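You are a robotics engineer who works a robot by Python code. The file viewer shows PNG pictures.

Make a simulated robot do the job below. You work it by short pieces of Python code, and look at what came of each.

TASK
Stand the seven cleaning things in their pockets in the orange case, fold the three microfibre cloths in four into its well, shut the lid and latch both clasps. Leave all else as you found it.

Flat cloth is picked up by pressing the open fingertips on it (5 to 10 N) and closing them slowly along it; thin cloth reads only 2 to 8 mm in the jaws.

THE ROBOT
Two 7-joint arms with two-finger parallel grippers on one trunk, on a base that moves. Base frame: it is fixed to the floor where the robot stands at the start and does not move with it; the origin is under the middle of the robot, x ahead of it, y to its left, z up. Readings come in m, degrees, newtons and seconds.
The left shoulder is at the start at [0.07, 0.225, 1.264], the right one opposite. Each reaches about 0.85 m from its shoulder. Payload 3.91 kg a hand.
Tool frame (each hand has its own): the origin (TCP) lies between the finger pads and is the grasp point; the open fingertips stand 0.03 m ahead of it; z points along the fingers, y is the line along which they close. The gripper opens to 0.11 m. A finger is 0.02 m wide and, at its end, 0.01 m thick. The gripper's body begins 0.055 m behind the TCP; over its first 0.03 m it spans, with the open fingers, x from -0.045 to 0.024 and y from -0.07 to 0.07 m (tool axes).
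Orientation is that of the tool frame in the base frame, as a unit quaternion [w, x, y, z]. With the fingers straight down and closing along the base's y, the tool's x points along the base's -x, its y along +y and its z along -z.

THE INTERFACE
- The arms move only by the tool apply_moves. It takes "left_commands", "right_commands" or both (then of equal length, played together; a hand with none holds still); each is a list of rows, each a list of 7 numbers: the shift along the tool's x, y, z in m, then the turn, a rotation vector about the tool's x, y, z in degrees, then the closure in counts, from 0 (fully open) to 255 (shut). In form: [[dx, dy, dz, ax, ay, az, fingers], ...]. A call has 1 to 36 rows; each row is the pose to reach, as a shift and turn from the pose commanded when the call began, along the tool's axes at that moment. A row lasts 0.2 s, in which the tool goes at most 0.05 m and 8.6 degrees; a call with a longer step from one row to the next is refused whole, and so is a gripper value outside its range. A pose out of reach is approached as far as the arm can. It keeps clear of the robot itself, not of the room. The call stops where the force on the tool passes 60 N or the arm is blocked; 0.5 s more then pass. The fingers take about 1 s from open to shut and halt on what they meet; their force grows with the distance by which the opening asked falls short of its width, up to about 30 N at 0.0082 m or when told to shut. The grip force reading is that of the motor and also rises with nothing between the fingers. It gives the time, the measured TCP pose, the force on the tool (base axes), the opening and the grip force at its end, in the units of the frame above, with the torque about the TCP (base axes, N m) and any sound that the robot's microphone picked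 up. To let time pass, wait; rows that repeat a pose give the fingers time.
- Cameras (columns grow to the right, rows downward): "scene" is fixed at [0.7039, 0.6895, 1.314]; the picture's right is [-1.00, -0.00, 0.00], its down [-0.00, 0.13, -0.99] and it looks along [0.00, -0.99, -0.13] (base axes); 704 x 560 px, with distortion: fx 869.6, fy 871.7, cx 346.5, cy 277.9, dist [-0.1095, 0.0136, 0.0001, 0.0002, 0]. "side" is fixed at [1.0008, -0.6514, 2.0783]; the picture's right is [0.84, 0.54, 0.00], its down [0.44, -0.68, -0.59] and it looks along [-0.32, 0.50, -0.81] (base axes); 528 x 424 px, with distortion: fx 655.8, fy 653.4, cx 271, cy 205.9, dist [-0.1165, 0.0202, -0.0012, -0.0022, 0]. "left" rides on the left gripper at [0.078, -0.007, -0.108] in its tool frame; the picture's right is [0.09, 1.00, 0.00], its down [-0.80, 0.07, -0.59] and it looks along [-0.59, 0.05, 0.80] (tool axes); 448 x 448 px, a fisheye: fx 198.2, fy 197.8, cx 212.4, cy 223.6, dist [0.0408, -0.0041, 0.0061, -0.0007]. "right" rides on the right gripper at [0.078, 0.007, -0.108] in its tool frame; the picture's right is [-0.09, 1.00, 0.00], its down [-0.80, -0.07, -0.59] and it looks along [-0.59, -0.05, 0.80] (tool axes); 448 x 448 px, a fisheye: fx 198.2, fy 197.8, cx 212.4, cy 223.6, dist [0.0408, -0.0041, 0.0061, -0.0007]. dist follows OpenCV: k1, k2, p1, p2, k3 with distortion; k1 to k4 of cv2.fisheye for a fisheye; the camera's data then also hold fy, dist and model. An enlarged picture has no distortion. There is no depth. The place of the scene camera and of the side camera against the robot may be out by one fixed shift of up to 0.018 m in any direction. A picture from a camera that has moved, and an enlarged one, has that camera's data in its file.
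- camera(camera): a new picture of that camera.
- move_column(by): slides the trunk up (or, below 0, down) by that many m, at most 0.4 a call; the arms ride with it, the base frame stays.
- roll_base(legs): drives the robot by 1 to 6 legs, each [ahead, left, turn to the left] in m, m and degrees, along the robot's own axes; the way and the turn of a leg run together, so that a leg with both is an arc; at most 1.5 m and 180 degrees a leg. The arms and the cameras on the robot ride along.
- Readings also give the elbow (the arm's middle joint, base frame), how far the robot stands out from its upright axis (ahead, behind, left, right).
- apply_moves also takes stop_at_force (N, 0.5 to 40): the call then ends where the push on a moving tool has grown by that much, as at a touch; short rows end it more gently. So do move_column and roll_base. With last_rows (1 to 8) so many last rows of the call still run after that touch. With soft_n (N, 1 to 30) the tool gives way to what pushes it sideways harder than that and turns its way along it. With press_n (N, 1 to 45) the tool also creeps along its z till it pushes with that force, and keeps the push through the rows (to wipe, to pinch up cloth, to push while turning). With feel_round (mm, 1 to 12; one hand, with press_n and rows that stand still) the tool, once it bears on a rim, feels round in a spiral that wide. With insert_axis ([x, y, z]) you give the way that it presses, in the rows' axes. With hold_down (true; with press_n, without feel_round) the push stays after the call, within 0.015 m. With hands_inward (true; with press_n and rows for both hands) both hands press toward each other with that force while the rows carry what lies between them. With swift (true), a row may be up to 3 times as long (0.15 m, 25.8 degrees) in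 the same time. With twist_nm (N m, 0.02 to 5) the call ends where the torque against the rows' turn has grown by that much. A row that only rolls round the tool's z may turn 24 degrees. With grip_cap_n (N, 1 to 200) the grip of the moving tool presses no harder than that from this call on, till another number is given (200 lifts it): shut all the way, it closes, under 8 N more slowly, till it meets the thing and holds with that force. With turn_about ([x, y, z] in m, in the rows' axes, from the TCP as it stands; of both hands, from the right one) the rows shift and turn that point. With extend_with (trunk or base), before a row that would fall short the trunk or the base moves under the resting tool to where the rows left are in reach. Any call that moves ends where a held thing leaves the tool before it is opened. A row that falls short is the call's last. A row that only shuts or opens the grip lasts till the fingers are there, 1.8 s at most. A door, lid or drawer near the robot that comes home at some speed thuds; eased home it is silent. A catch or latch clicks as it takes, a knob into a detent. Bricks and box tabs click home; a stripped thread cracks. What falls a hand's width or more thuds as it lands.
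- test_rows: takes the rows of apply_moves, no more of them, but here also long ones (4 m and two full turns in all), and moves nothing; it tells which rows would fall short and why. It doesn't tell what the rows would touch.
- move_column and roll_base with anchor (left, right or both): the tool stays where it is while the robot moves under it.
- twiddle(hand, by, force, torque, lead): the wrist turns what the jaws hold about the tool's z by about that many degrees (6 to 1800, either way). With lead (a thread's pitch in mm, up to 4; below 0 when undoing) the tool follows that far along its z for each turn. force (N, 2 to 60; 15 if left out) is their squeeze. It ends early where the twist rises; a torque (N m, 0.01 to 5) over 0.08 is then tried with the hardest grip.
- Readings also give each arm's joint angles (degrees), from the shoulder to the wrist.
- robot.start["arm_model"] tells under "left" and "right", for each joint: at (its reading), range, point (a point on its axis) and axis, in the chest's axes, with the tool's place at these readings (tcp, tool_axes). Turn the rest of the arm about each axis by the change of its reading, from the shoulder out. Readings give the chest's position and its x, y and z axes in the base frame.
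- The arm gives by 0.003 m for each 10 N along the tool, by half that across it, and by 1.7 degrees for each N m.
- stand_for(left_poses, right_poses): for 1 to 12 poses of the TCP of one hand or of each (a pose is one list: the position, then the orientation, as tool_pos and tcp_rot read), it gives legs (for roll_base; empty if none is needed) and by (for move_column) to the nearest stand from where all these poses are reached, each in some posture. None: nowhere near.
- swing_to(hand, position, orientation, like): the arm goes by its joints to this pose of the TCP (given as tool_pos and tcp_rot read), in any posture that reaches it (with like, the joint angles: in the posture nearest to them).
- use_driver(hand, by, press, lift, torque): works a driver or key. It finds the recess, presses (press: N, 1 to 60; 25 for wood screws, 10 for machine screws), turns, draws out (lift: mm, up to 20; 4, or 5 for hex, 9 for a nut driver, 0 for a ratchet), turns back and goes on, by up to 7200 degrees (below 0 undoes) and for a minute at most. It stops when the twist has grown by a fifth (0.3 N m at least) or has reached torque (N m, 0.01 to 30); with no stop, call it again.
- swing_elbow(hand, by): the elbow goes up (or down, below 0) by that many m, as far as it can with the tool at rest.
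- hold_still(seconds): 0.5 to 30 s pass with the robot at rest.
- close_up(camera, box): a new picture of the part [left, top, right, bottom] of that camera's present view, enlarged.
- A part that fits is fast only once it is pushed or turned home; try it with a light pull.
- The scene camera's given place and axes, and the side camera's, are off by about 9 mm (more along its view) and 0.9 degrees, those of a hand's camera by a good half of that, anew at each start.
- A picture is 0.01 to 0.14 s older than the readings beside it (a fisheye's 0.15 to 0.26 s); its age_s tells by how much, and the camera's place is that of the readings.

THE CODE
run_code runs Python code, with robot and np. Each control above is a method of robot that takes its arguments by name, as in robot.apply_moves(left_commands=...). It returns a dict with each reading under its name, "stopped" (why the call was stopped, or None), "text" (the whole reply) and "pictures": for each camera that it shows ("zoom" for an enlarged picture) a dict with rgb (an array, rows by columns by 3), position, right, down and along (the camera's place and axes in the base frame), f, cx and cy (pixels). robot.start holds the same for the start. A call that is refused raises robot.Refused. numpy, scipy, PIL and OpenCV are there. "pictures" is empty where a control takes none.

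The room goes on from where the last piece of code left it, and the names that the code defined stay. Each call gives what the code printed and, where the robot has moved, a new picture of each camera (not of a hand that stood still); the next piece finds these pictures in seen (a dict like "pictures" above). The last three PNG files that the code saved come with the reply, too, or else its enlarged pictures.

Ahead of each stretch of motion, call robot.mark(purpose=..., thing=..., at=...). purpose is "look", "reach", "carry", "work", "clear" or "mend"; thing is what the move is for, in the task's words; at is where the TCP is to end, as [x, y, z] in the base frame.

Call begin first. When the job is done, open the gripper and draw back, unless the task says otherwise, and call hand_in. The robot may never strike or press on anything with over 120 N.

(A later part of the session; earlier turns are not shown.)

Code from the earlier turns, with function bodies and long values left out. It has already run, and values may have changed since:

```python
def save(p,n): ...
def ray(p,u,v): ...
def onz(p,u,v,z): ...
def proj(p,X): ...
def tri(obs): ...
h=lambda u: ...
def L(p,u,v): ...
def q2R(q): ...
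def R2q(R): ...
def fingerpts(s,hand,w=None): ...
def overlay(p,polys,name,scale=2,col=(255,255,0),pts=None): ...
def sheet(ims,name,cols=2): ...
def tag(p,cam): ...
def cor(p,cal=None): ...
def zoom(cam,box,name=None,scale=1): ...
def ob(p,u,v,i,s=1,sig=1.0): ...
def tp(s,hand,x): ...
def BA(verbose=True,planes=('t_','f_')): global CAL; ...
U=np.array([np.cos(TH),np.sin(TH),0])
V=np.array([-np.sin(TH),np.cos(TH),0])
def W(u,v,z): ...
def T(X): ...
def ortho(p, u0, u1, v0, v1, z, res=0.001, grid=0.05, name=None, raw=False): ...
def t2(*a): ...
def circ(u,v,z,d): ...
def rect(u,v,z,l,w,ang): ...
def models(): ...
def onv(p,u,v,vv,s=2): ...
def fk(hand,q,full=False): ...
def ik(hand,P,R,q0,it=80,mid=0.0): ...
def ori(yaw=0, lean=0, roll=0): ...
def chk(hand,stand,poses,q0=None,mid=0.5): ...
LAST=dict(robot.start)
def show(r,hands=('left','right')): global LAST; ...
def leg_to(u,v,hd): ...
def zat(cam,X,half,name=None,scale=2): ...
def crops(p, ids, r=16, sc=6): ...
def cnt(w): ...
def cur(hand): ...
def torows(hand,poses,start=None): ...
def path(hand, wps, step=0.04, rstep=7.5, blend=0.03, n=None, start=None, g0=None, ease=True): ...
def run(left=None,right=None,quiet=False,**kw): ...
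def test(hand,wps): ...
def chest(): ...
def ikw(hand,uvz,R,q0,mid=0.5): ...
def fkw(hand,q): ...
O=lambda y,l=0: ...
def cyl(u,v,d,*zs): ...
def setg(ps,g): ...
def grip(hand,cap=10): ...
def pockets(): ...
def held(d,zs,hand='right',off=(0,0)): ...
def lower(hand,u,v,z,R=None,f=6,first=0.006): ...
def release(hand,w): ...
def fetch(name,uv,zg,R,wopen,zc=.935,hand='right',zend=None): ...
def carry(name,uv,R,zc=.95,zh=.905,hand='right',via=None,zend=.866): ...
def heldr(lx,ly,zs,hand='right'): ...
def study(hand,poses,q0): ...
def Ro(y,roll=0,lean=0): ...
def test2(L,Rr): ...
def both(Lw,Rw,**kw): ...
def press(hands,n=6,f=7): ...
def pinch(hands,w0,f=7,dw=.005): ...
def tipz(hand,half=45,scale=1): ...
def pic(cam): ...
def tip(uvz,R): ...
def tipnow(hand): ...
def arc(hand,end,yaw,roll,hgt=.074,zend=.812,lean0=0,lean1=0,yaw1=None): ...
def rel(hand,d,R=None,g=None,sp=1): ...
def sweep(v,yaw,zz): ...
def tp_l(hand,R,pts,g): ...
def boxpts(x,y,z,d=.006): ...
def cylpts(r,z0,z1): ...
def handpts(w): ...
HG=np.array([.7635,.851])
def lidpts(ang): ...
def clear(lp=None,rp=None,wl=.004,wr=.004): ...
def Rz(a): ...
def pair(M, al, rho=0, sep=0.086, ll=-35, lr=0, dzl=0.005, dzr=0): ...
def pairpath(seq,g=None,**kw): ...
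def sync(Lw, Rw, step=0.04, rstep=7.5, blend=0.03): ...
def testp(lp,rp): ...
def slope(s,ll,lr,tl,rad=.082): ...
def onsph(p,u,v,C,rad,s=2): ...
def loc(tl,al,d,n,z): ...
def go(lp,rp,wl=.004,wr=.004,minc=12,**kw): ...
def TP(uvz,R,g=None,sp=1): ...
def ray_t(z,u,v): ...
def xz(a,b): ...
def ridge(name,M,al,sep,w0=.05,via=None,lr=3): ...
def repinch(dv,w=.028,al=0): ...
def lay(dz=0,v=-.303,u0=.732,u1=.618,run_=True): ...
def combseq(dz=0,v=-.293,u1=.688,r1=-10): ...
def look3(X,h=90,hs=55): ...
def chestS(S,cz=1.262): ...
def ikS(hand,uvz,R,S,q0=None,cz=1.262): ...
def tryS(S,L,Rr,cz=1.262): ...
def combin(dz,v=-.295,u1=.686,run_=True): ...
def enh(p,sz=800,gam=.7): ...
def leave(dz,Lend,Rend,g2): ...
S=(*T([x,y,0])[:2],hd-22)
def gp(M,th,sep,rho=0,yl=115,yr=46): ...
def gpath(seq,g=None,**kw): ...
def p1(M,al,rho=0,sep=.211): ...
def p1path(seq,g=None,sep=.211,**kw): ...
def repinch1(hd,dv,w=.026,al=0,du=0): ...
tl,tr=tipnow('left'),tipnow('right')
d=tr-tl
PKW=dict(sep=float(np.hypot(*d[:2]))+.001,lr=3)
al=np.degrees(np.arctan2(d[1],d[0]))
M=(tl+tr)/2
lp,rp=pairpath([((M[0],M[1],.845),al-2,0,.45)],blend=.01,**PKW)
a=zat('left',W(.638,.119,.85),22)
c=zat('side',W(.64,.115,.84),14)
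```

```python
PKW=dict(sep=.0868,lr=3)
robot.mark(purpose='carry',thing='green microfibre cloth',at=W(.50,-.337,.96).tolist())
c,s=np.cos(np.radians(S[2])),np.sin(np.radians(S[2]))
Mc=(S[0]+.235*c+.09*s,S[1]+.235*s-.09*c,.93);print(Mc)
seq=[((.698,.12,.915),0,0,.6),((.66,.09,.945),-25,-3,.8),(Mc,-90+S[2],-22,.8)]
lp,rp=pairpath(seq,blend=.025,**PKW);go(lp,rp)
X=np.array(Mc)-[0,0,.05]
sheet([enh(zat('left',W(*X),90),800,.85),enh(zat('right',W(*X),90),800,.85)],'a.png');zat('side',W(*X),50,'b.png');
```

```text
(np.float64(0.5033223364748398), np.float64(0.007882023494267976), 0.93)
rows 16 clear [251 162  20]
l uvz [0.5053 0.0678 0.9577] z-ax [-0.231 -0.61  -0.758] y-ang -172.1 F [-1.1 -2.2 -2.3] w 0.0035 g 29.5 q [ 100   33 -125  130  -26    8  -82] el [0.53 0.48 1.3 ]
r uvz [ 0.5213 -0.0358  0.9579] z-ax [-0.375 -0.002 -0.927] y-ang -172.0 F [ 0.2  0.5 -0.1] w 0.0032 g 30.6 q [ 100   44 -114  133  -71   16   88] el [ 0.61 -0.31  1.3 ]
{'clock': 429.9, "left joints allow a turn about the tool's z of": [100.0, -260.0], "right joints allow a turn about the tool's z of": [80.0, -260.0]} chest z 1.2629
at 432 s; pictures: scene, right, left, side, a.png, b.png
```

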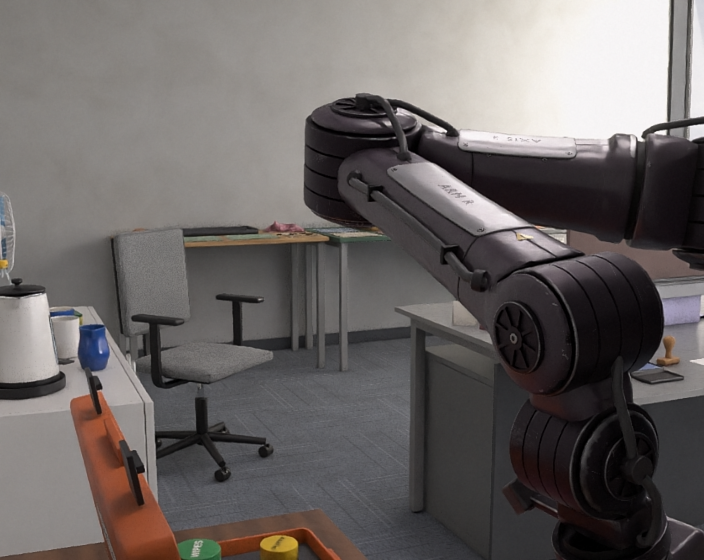

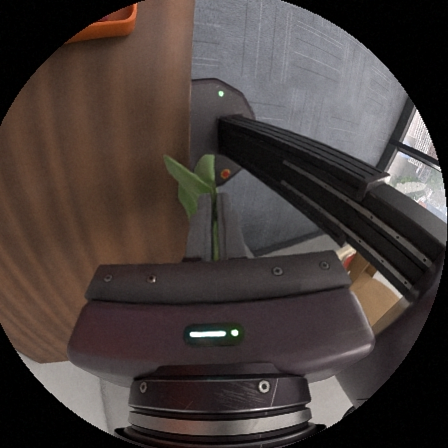

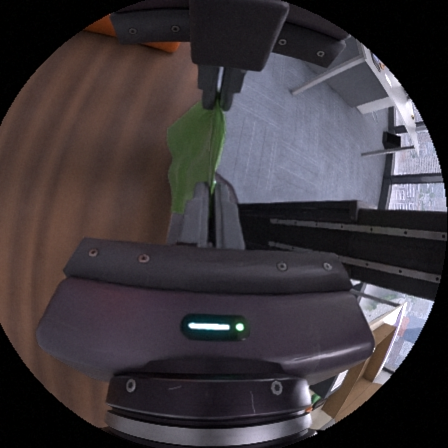

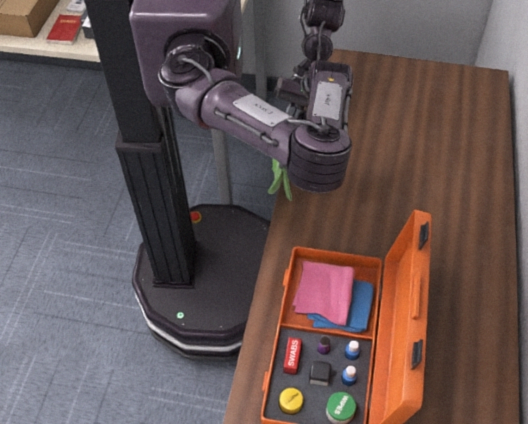

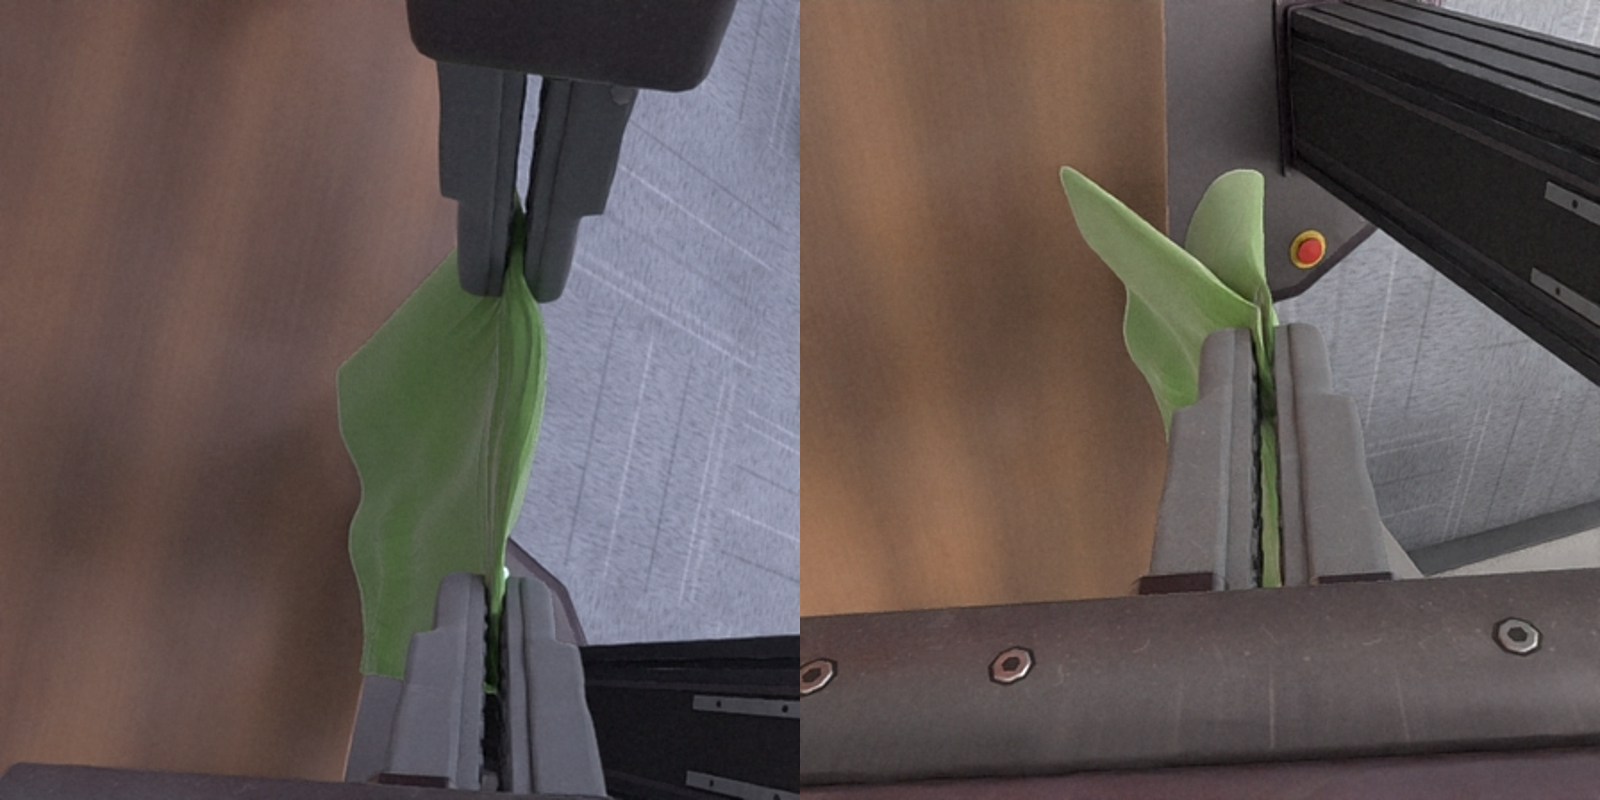

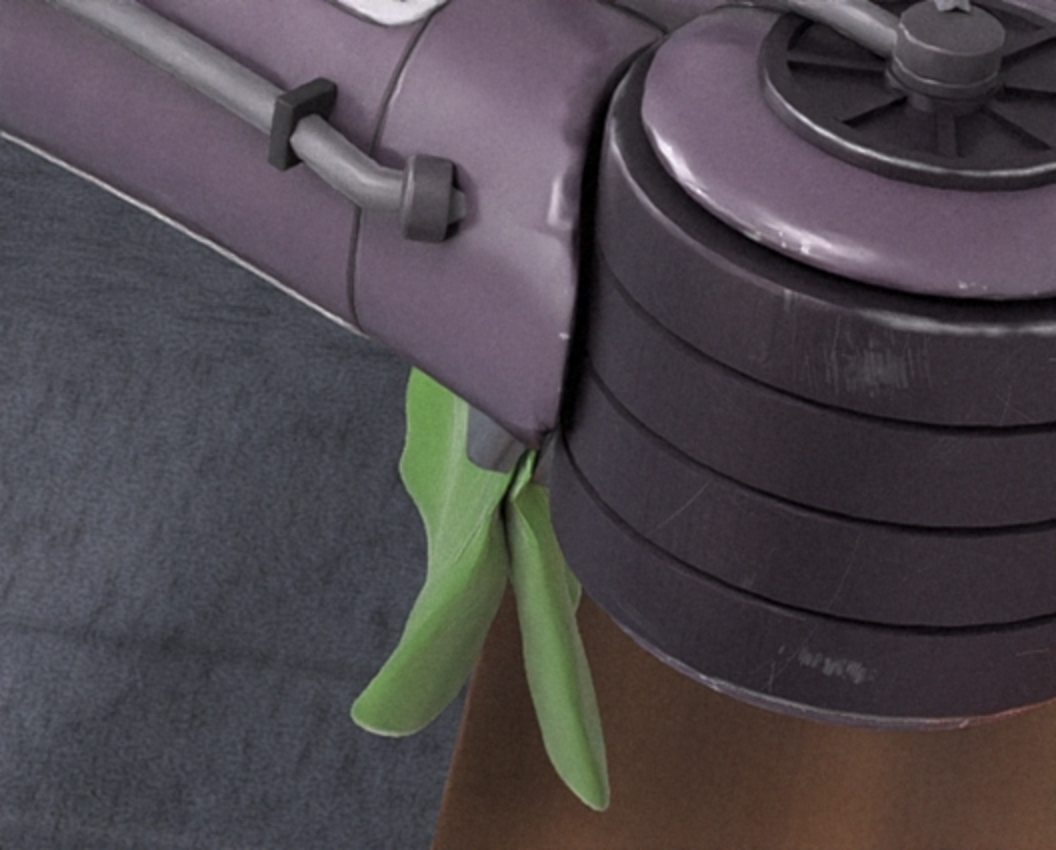

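```python
leg=leg_to(.252,-.207,0);print(leg)
r=robot.roll_base(legs=[leg]);show(r)
x,y,hd=LAST['robot x, y, heading'];S=(*T([x,y,0])[:2],hd-22);print(S,tipnow('left'),tipnow('right'))
sheet([ortho(pic(c_),.46,.80,-.44,-.16,.851,res=.0005,grid=.02) for c_ in('left','right','side')],'a.png',3)
```

```text
[-0.02477929411137808, -0.27170086880201466, -7.699999999999998]
l uvz [ 0.4969 -0.2324  0.9575] z-ax [-0.304 -0.575 -0.76 ] y-ang -179.2 F [-1.  -2.2 -3.2] w 0.0035 g 29.8 q [ 100   33 -125  130  -26    8  -82] el [0.58 0.17 1.3 ]
r uvz [ 0.4994 -0.3371  0.9578] z-ax [-0.38   0.049 -0.924] y-ang -179.6 F [ 0.3 -1.  -0.3] w 0.0032 g 30.2 q [ 100   44 -114  133  -71   16   88] el [ 0.55 -0.62  1.3 ]
{'clock': 439.0} chest z 1.2629
(np.float64(0.2480604431904534), np.float64(-0.20689001069204824), 0.5) [ 0.4878 -0.2496  0.9347] [ 0.488  -0.3356  0.9301]
at 439 s; pictures: scene, right, left, side, a.png
```

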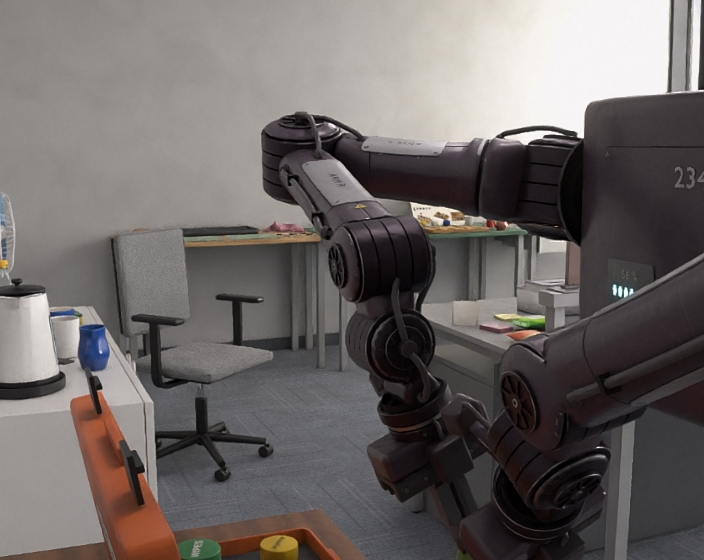

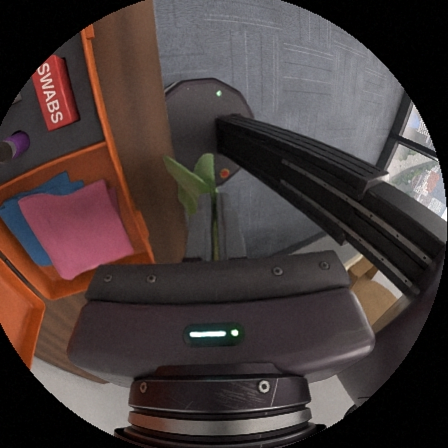

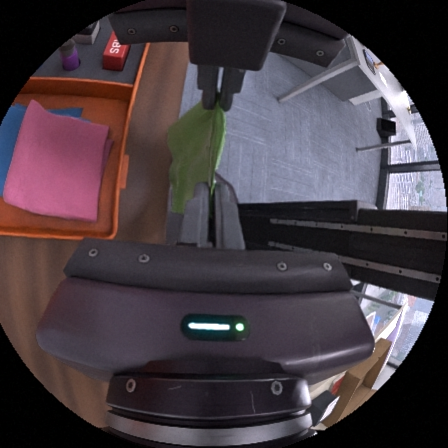

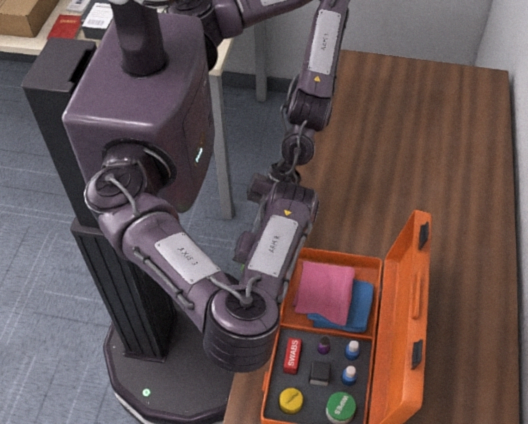

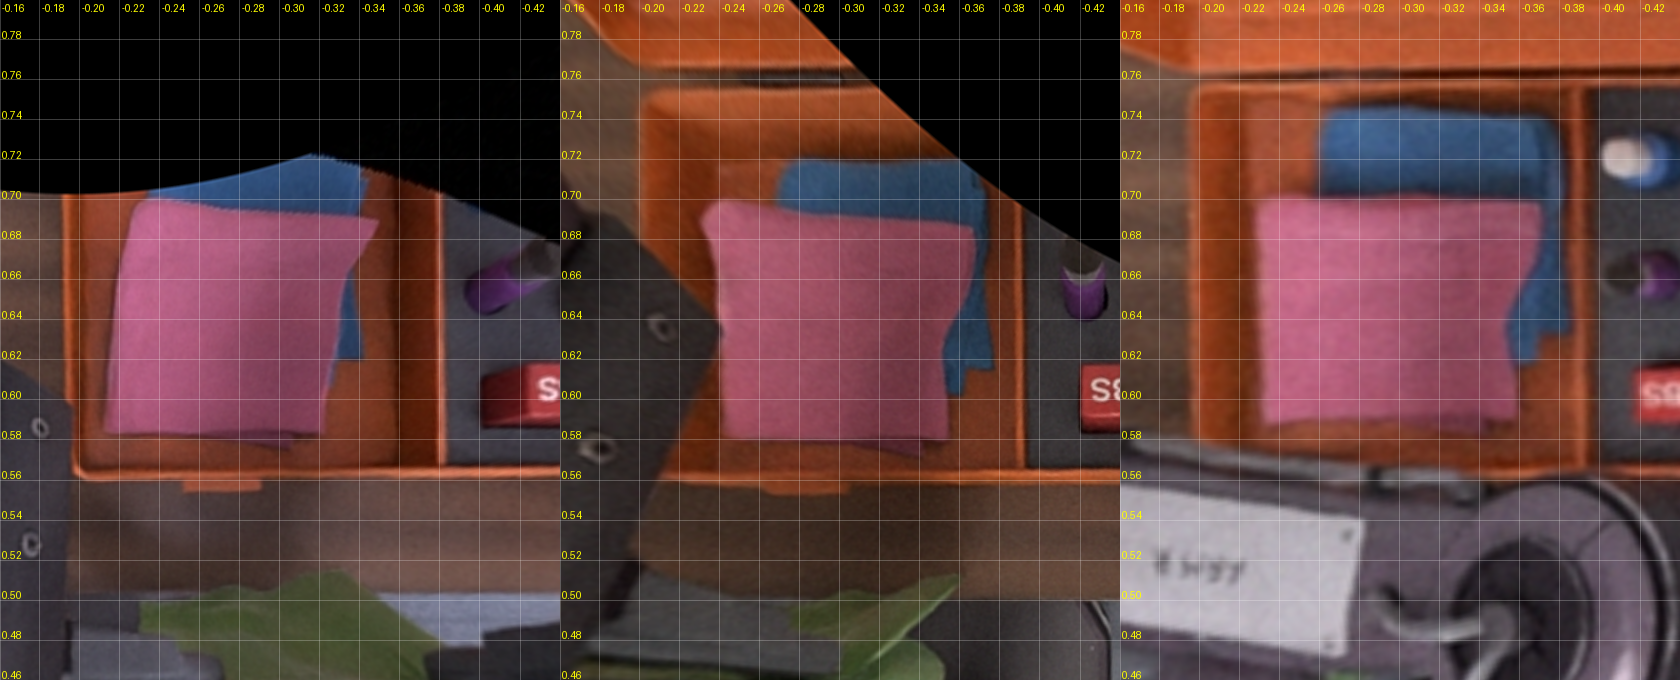

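```python
robot.mark(purpose='carry',thing='green microfibre cloth',at=W(.689,-.338,.878).tolist())
v=-.294
seq=[((.512,v,.914),-90,-20,.5),((.585,v,.898),-90,-15,.6),((.625,v,.878),-90,-13,.5),((.66,v,.856),-90,-10,.4),((.686,v,.847),-90,-6,.35)]
lp,rp=pairpath(seq,blend=.012,**PKW);go(lp,rp,minc=10)
look3((.635,-.29,.83),90,55);
sheet([ortho(pic(c_),.54,.78,-.42,-.18,.82,res=.0004,grid=.02) for c_ in('left','right')],'c.png')
```

```text
rows 12 clear [16 32 28]
l uvz [ 0.6893 -0.2325  0.8762] z-ax [-0.085 -0.577 -0.812] y-ang 179.9 F [-3.3 -1.8 -2.4] w 0.0035 g 30.0 q [  92   24 -126   96  -23   14 -104] el [0.6  0.13 1.26]
r uvz [ 0.6897 -0.3374  0.877 ] z-ax [-0.109  0.047 -0.993] y-ang -180.0 F [-0.5 -1.5  0.2] w 0.0032 g 29.9 q [  94   32 -119   99  -63    6   66] el [ 0.59 -0.57  1.27]
{'clock': 442.3, "left joints allow a turn about the tool's z of": [80.0, -310.0], "right joints allow a turn about the tool's z of": [110.0, -250.0]} chest z 1.2634
at 443 s; pictures: scene, right, left, side, a.png, b.png, c.png
```

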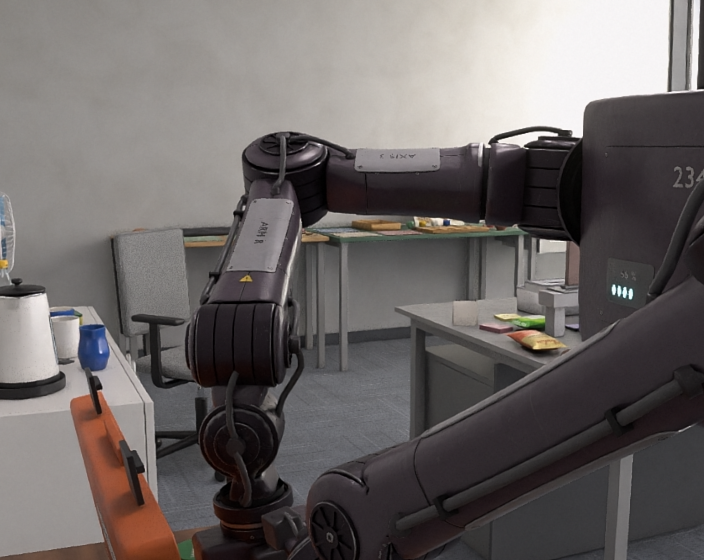

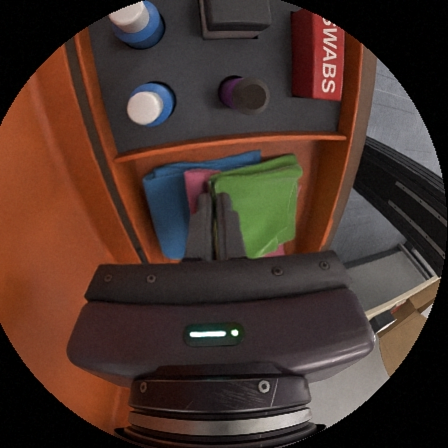

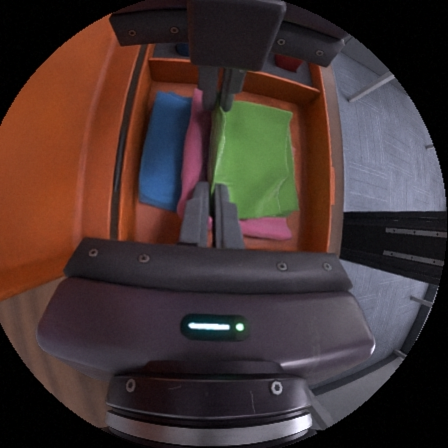

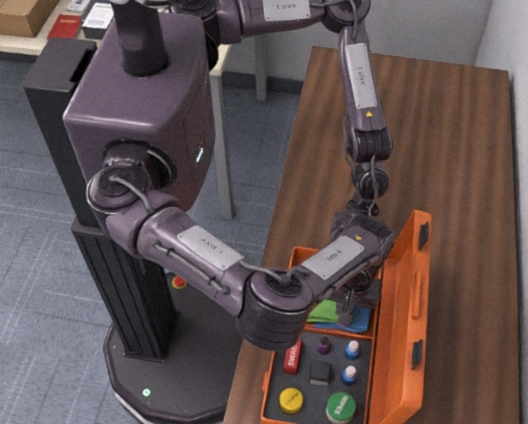

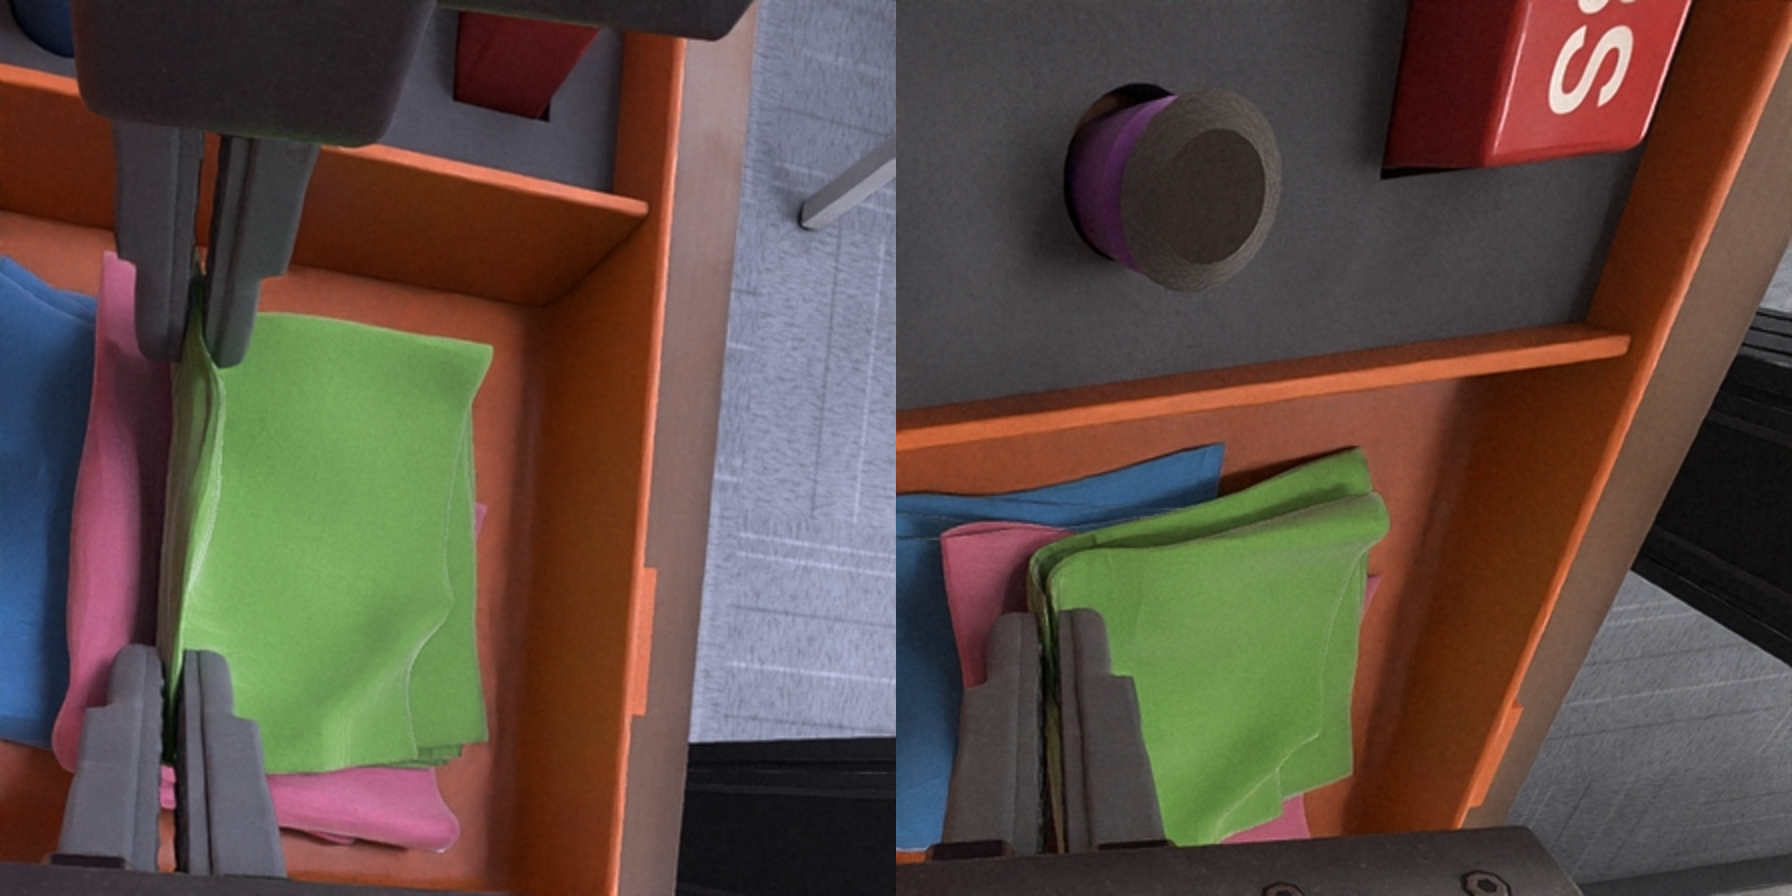

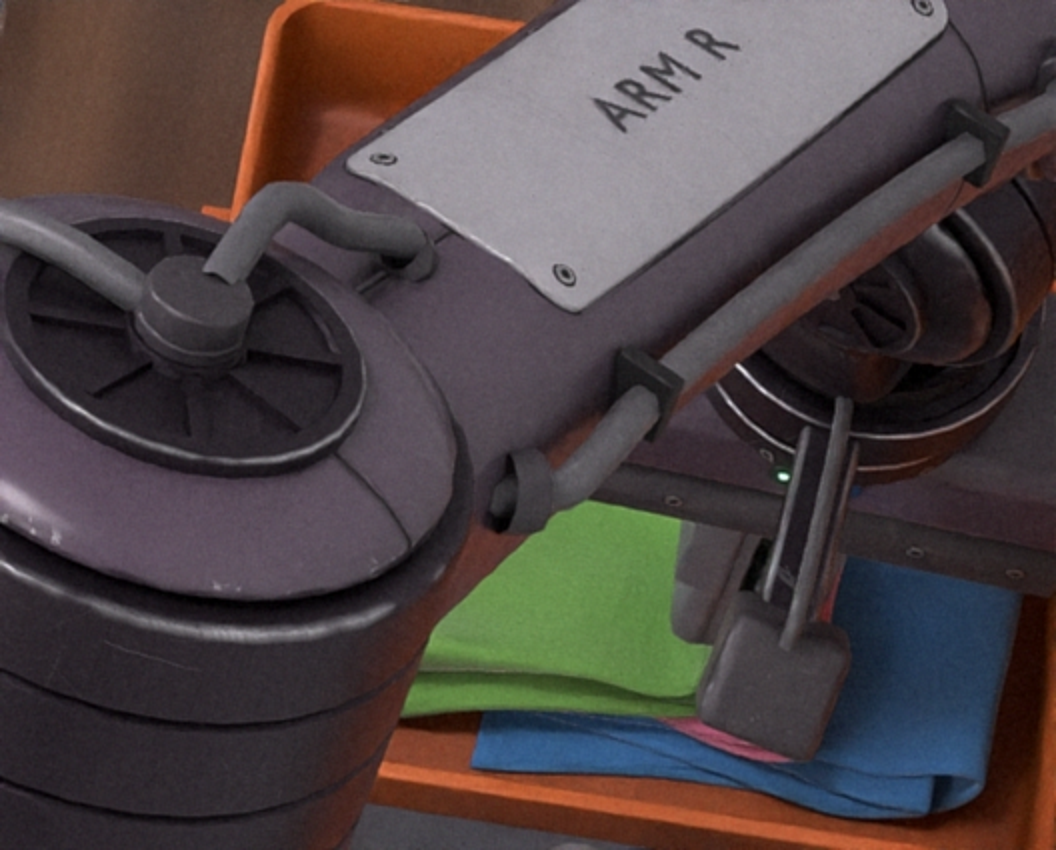

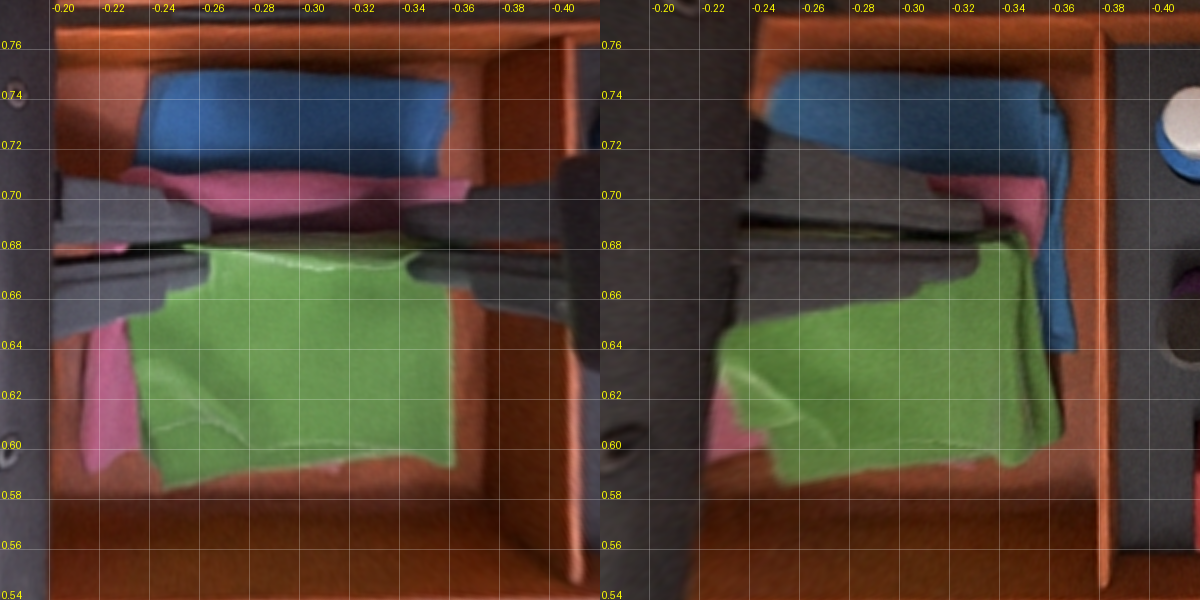

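```python
ps=zat('side',W(.815,-.39,1.05),55);enh(ps,1300,.85).save('a.png')
pn=zat('scene',W(.815,-.39,1.04),70);enh(pn,1300,.75).save('b.png')
enh(zat('side',W(.82,-.27,1.06),20),1100,.7).save('c.png')
```

```text
at 443 s; pictures: a.png, b.png, c.png
```

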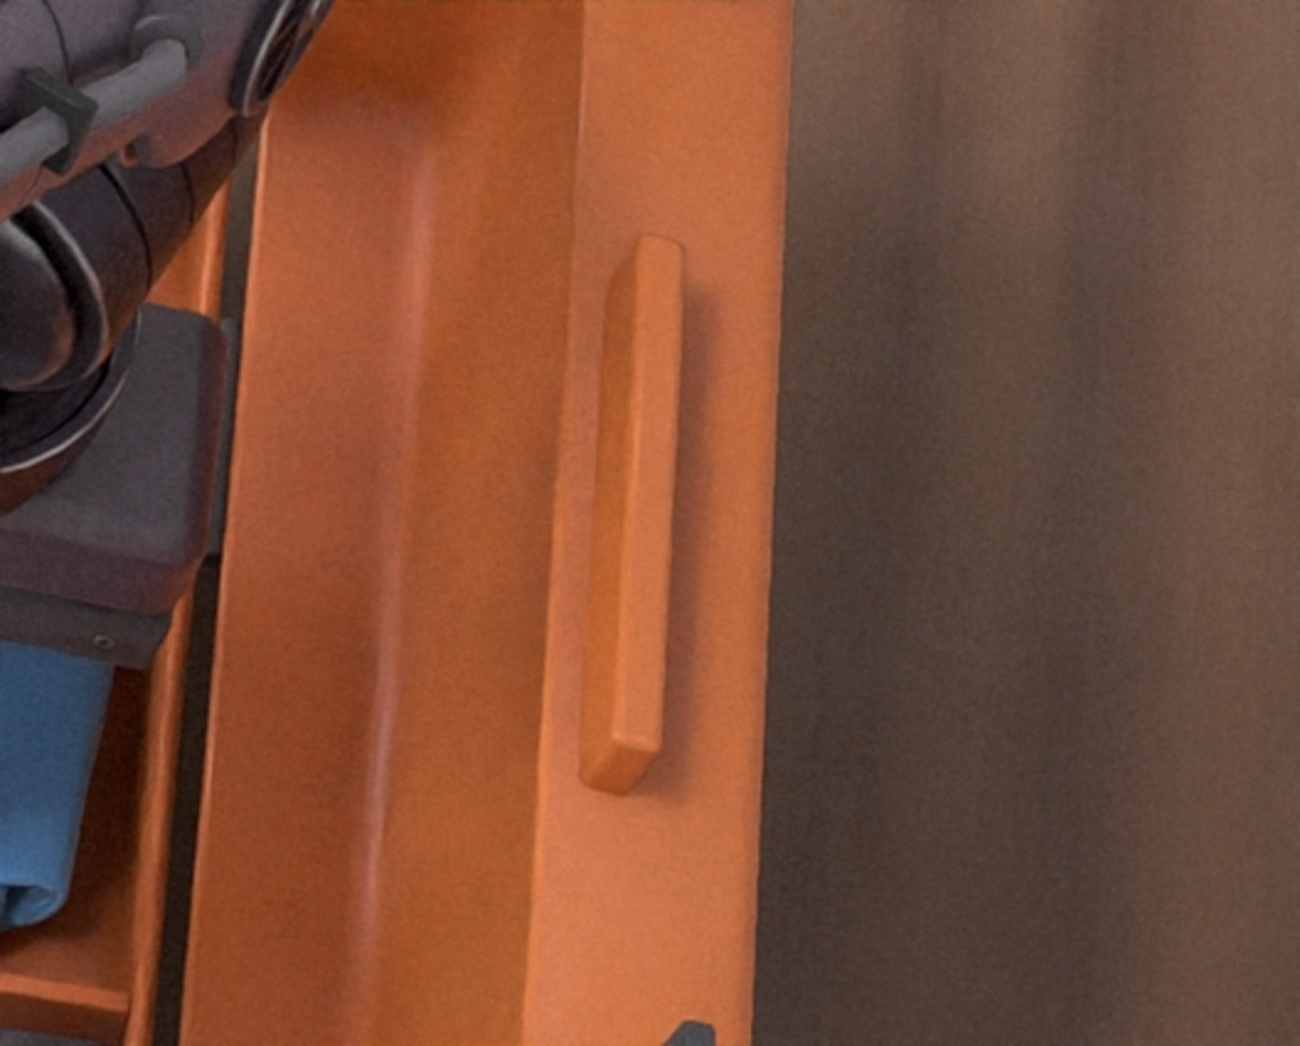

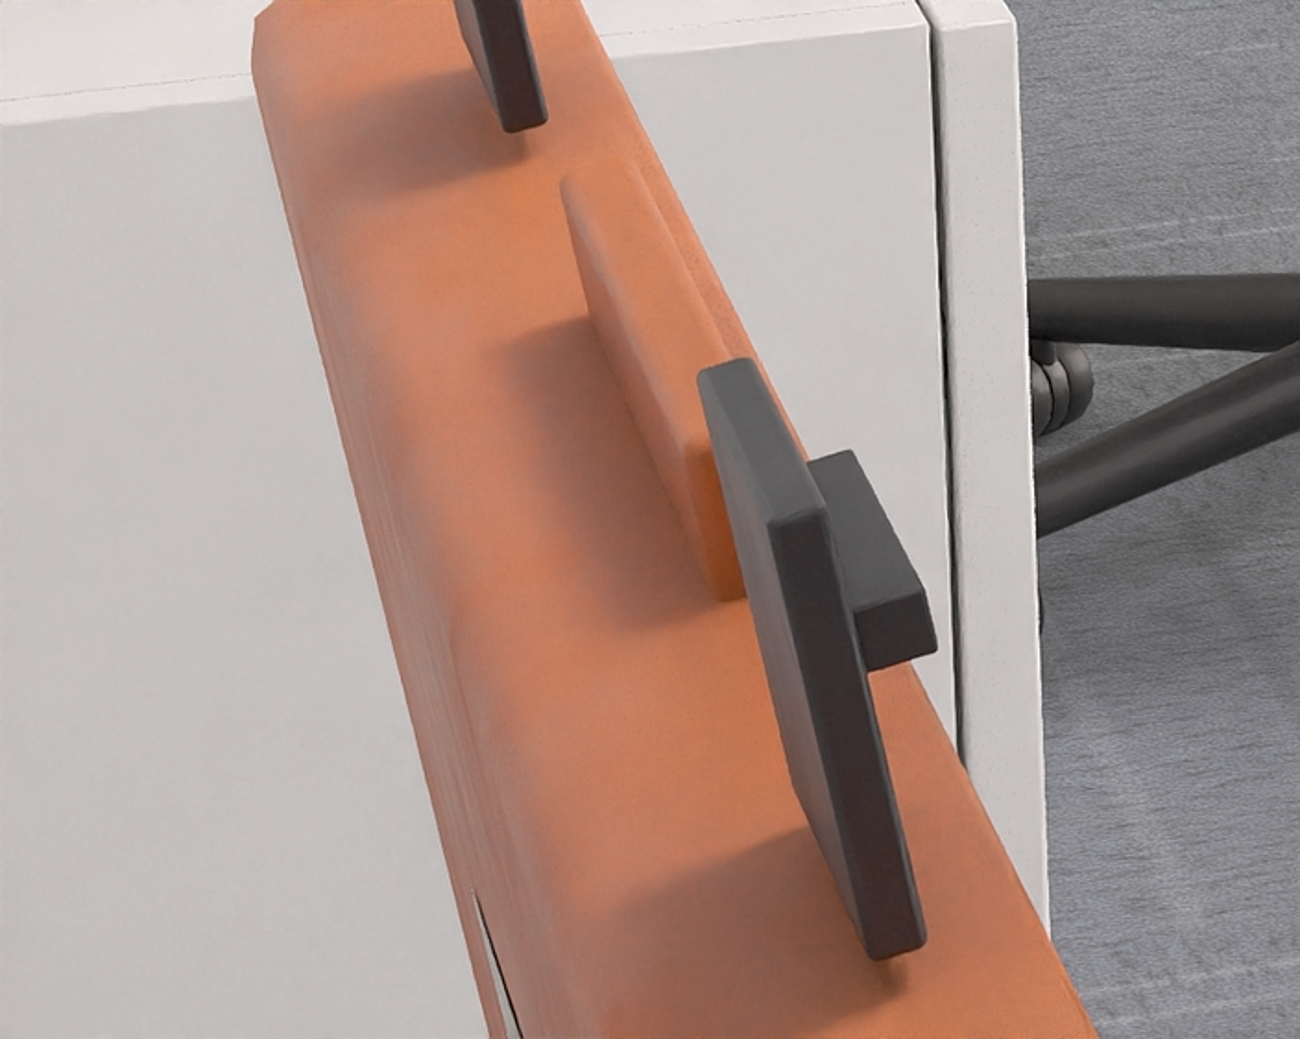

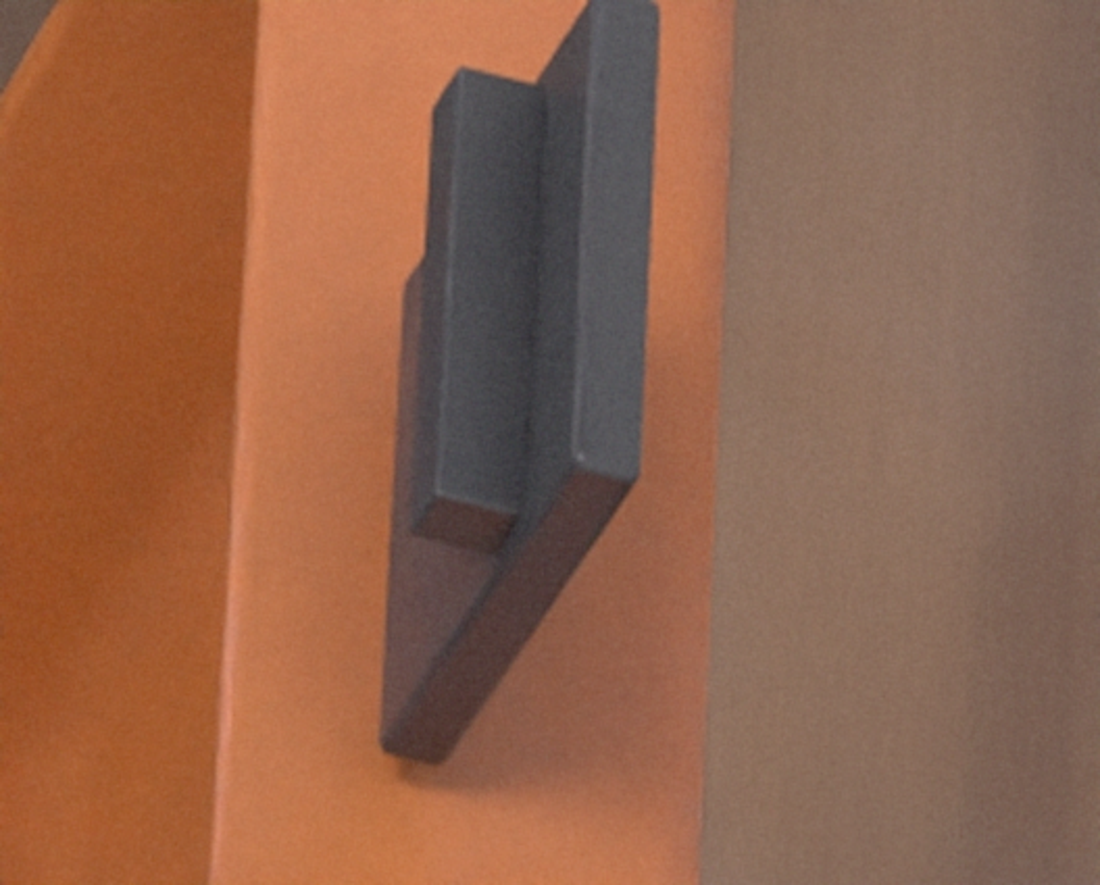

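```python
pc3=zat('side',W(.82,-.27,1.06),20)
ks,kn,kc=1300/528,1300/704,1100/528
TH0=np.radians(100.5)
def tolid(X,ang=TH0):
    d=np.array([X[0]-HG[0],X[2]-HG[1]]);c,s=np.cos(ang),np.sin(ang)
    return np.round([-d[0]*c+d[1]*s,d[0]*s+d[1]*c,X[1]],4)
for nm,a in[('tab +v back top',((ps,683,243,ks),(pn,685,445,kn))),('tab -v back top',((ps,662,742,ks),(pn,563,180,kn))),('tab -v front top',((ps,613,737,ks),(pn,630,158,kn))),
            ('clasp -v back top',((pc3,637,478,kc),(pn,698,372,kn))),('clasp -v front top',((pc3,578,458,kc),(pn,752,360,kn)))]:
    X,e=t2(*a);print(nm,X,e,tolid(X))
def onv(p,x,y,k,v):
    o,d=ray(cor(p),(x+.5)/k-.5,(y+.5)/k-.5);o,d=T(o),np.array([d@U,d@V,d[2]]);return o+d*(v-o[1])/d[1]
for nm,x,y in[('tip back',772,522),('tip front',828,505),('base back',873,960),('base front',925,945),('hook tip top',928,590),('hook tip low',937,650),('hook root low',868,672)]:
    X=onv(pn,x,y,kn,-.2535);print(nm,X.round(4),tolid(X))
for nm,x,y in[('tab top back',685,445),('tab base back',718,600)]:
    X=onv(pn,x,y,kn,-.353);print(nm,X.round(4),tolid(X))
for nm,x,y in[('tab base front',582,780),('tab base back',627,795),('top front',613,737),('top back',662,742)]:
    X=onv(ps,x,y,ks,-.433);print(nm,X.round(4),tolid(X))
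```

```text
tab +v back top [ 0.817  -0.3469  1.0614] 0.2 [ 0.2166  0.0143 -0.3469]
tab -v back top [ 0.8183 -0.4335  1.0611] 0.2 [ 0.2165  0.0156 -0.4335]
tab -v front top [ 0.8112 -0.4346  1.0622] 0.1 [ 0.2164  0.0084 -0.4346]
clasp -v back top [ 0.8224 -0.2906  1.0869] 0.1 [ 0.2427  0.0149 -0.2906]
clasp -v front top [ 0.8182 -0.2902  1.0876] 0.1 [ 0.2426  0.0107 -0.2902]
tip back [ 0.8216 -0.2535  1.0863] [ 0.2419  0.0143 -0.2535]
tip front [ 0.8172 -0.2535  1.0871] [ 0.2419  0.0098 -0.2535]
base back [ 0.8151 -0.2535  1.0486] [ 0.2037  0.0147 -0.2535]
base front [ 0.8109 -0.2535  1.0492] [ 0.2035  0.0105 -0.2535]
hook tip top [ 0.8097 -0.2535  1.0789] [ 0.2325  0.0038 -0.2535]
hook tip low [ 0.8091 -0.2535  1.0738] [ 0.2274  0.0043 -0.2535]
hook root low [ 0.8146 -0.2535  1.0728] [ 0.2274  0.0098 -0.2535]
tab top back [ 0.8165 -0.353   1.0593] [ 0.2145  0.0142 -0.353 ]
tab base back [ 0.8141 -0.353   1.044 ] [ 0.199   0.0146 -0.353 ]
tab base front [ 0.8093 -0.433   1.0441] [ 0.1982  0.0099 -0.433 ]
tab base back [ 0.8164 -0.433   1.0417] [ 0.1971  0.0173 -0.433 ]
top front [ 0.8115 -0.433   1.0592] [ 0.2134  0.0093 -0.433 ]
top back [ 0.8186 -0.433   1.0601] [ 0.2156  0.0161 -0.433 ]
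at 443 s; pictures: 860_zoom.png
```

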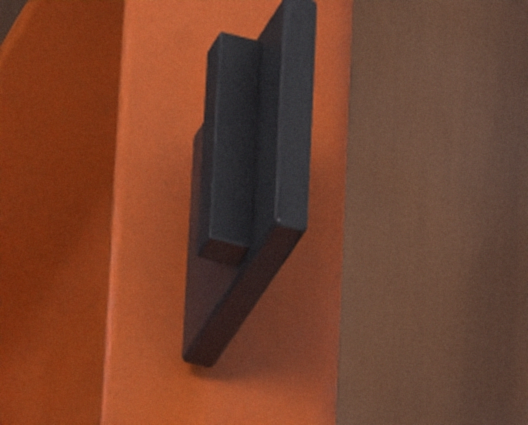

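```python
sc=cor(pic('scene'))
print('desk leg',T(onz(sc,415,510,0)),'corners',T(onz(sc,395,308,.74)),T(onz(sc,633,403,.74)))
h1=zat('side',W(.762,-.29,.851),22);h2=zat('right',W(.762,-.34,.851),75);h3=zat('left',W(.762,-.275,.851),50)
sheet([enh(h1,880,.6),enh(h2,700,.6),enh(h3,700,.6)],'a.png',2)
def lidP(ang,l,d,v): 
    a=np.radians(ang);return np.array([HG[0]-l*np.cos(a)+d*np.sin(a),v,HG[1]+l*np.sin(a)+d*np.cos(a)])
def tabpose(ang,ln):
    R=ori(180,-ln);return lidP(ang,.2135,.0115,-.3905)-.024*T(R[:,2]),R
for S_ in[(.12,-.30,0),(.10,-.25,0),(.13,-.21,0)]:
    print(S_)
    Rc=ori(180,-42)
    tryS(S_,[(tip((.64,-.36,.887),ori(135,-12)),ori(135,-12))],[tabpose(100.5,30),tabpose(70,36),tabpose(35,44),tabpose(0,50),(tip((.535,-.511,.83),Rc),Rc),(tip((.535,-.272,.83),Rc),Rc)])
```

```text
desk leg [-0.4723 -2.3442  0.    ] corners [-0.4319 -2.4459  0.74  ] [-0.4148 -1.1456  0.74  ]
(0.12, -0.3, 0)
  l [ 0.636 -0.356  0.916] [  88    6 -104   76  -65   -4  -65] e 0.0 el [ 0.49 -0.06  1.25]
  r [ 0.802 -0.39   1.08 ] [ 103   18 -103   68  -67   -8  -39] e 0.0 el [ 0.47 -0.6   1.32]
  r [ 0.687 -0.39   1.075] [ 110   30 -108  105  -69  -20  -16] e 0.0 el [ 0.44 -0.66  1.35]
  r [ 0.579 -0.39   1.   ] [ 106   26 -117  127  -72  -44   10] e 0.0 el [ 0.46 -0.64  1.33]
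  r [ 0.532 -0.39   0.878] [  77   31 -122  121  -46  -77  -17] e 0.0 el [ 0.45 -0.66  1.2 ]
  r [ 0.515 -0.511  0.852] [  34   70  -92  127   17  -56 -103] e 0.0 el [ 0.26 -0.8   1.16]
  r [ 0.515 -0.272  0.852] [  45   23 -100  109    8  -85  -90] e 0.0 el [ 0.39 -0.63  1.06]
(0.1, -0.25, 0)
  l [ 0.636 -0.356  0.916] [  85   -5 -102   60  -66   -2  -69] e 0.0 el [ 0.47 -0.07  1.24]
  r [ 0.802 -0.39   1.08 ] [ 101   22 -101   65  -66   -8  -48] e 0.0 el [ 0.45 -0.57  1.31]
  r [ 0.687 -0.39   1.075] [ 105   39 -103  104  -68  -21  -27] e 0.0 el [ 0.41 -0.65  1.32]
  r [ 0.579 -0.39   1.   ] [  89   47 -101  127  -70  -50  -16] e 0.0 el [ 0.39 -0.68  1.26]
  r [ 0.532 -0.39   0.878] [  82   45 -137  123   13  -70  -71] e 0.0 el [ 0.39 -0.68  1.22]
  r [ 0.515 -0.511  0.852] [ 32  76 -84 124   6 -47 -96] e 0.0 el [ 0.22 -0.76  1.19]
  r [ 0.515 -0.272  0.852] [ 44  33 -96 113   6 -80 -90] e 0.0 el [ 0.35 -0.62  1.07]
(0.13, -0.21, 0)
  l [ 0.636 -0.356  0.916] [  85  -10 -102   60  -67   -4  -65] e 0.0 el [ 0.49 -0.06  1.23]
  r [ 0.802 -0.39   1.08 ] [ 103   33 -101   77  -67  -10  -46] e 0.0 el [ 0.46 -0.58  1.32]
  r [ 0.687 -0.39   1.075] [ 106   48 -102  112  -69  -22  -29] e 0.0 el [ 0.41 -0.65  1.32]
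  r [ 0.579 -0.39   1.   ] [ 79  60 -92 135 -67 -53 -26] e 0.0 el [ 0.36 -0.69  1.23]
  r [ 0.532 -0.39   0.878] [  35   61 -100  127   49  -58 -129] e 0.0 el [ 0.29 -0.69  1.13]
  r [ 0.515 -0.511  0.852] [ 19  85 -76 126  13 -41 -99] e 0.0 el [ 0.22 -0.73  1.22]
  r [ 0.515 -0.272  0.852] [  50   39 -110  120   26  -79 -100] e 0.0 el [ 0.38 -0.61  1.1 ]
at 443 s; pictures: a.png
```

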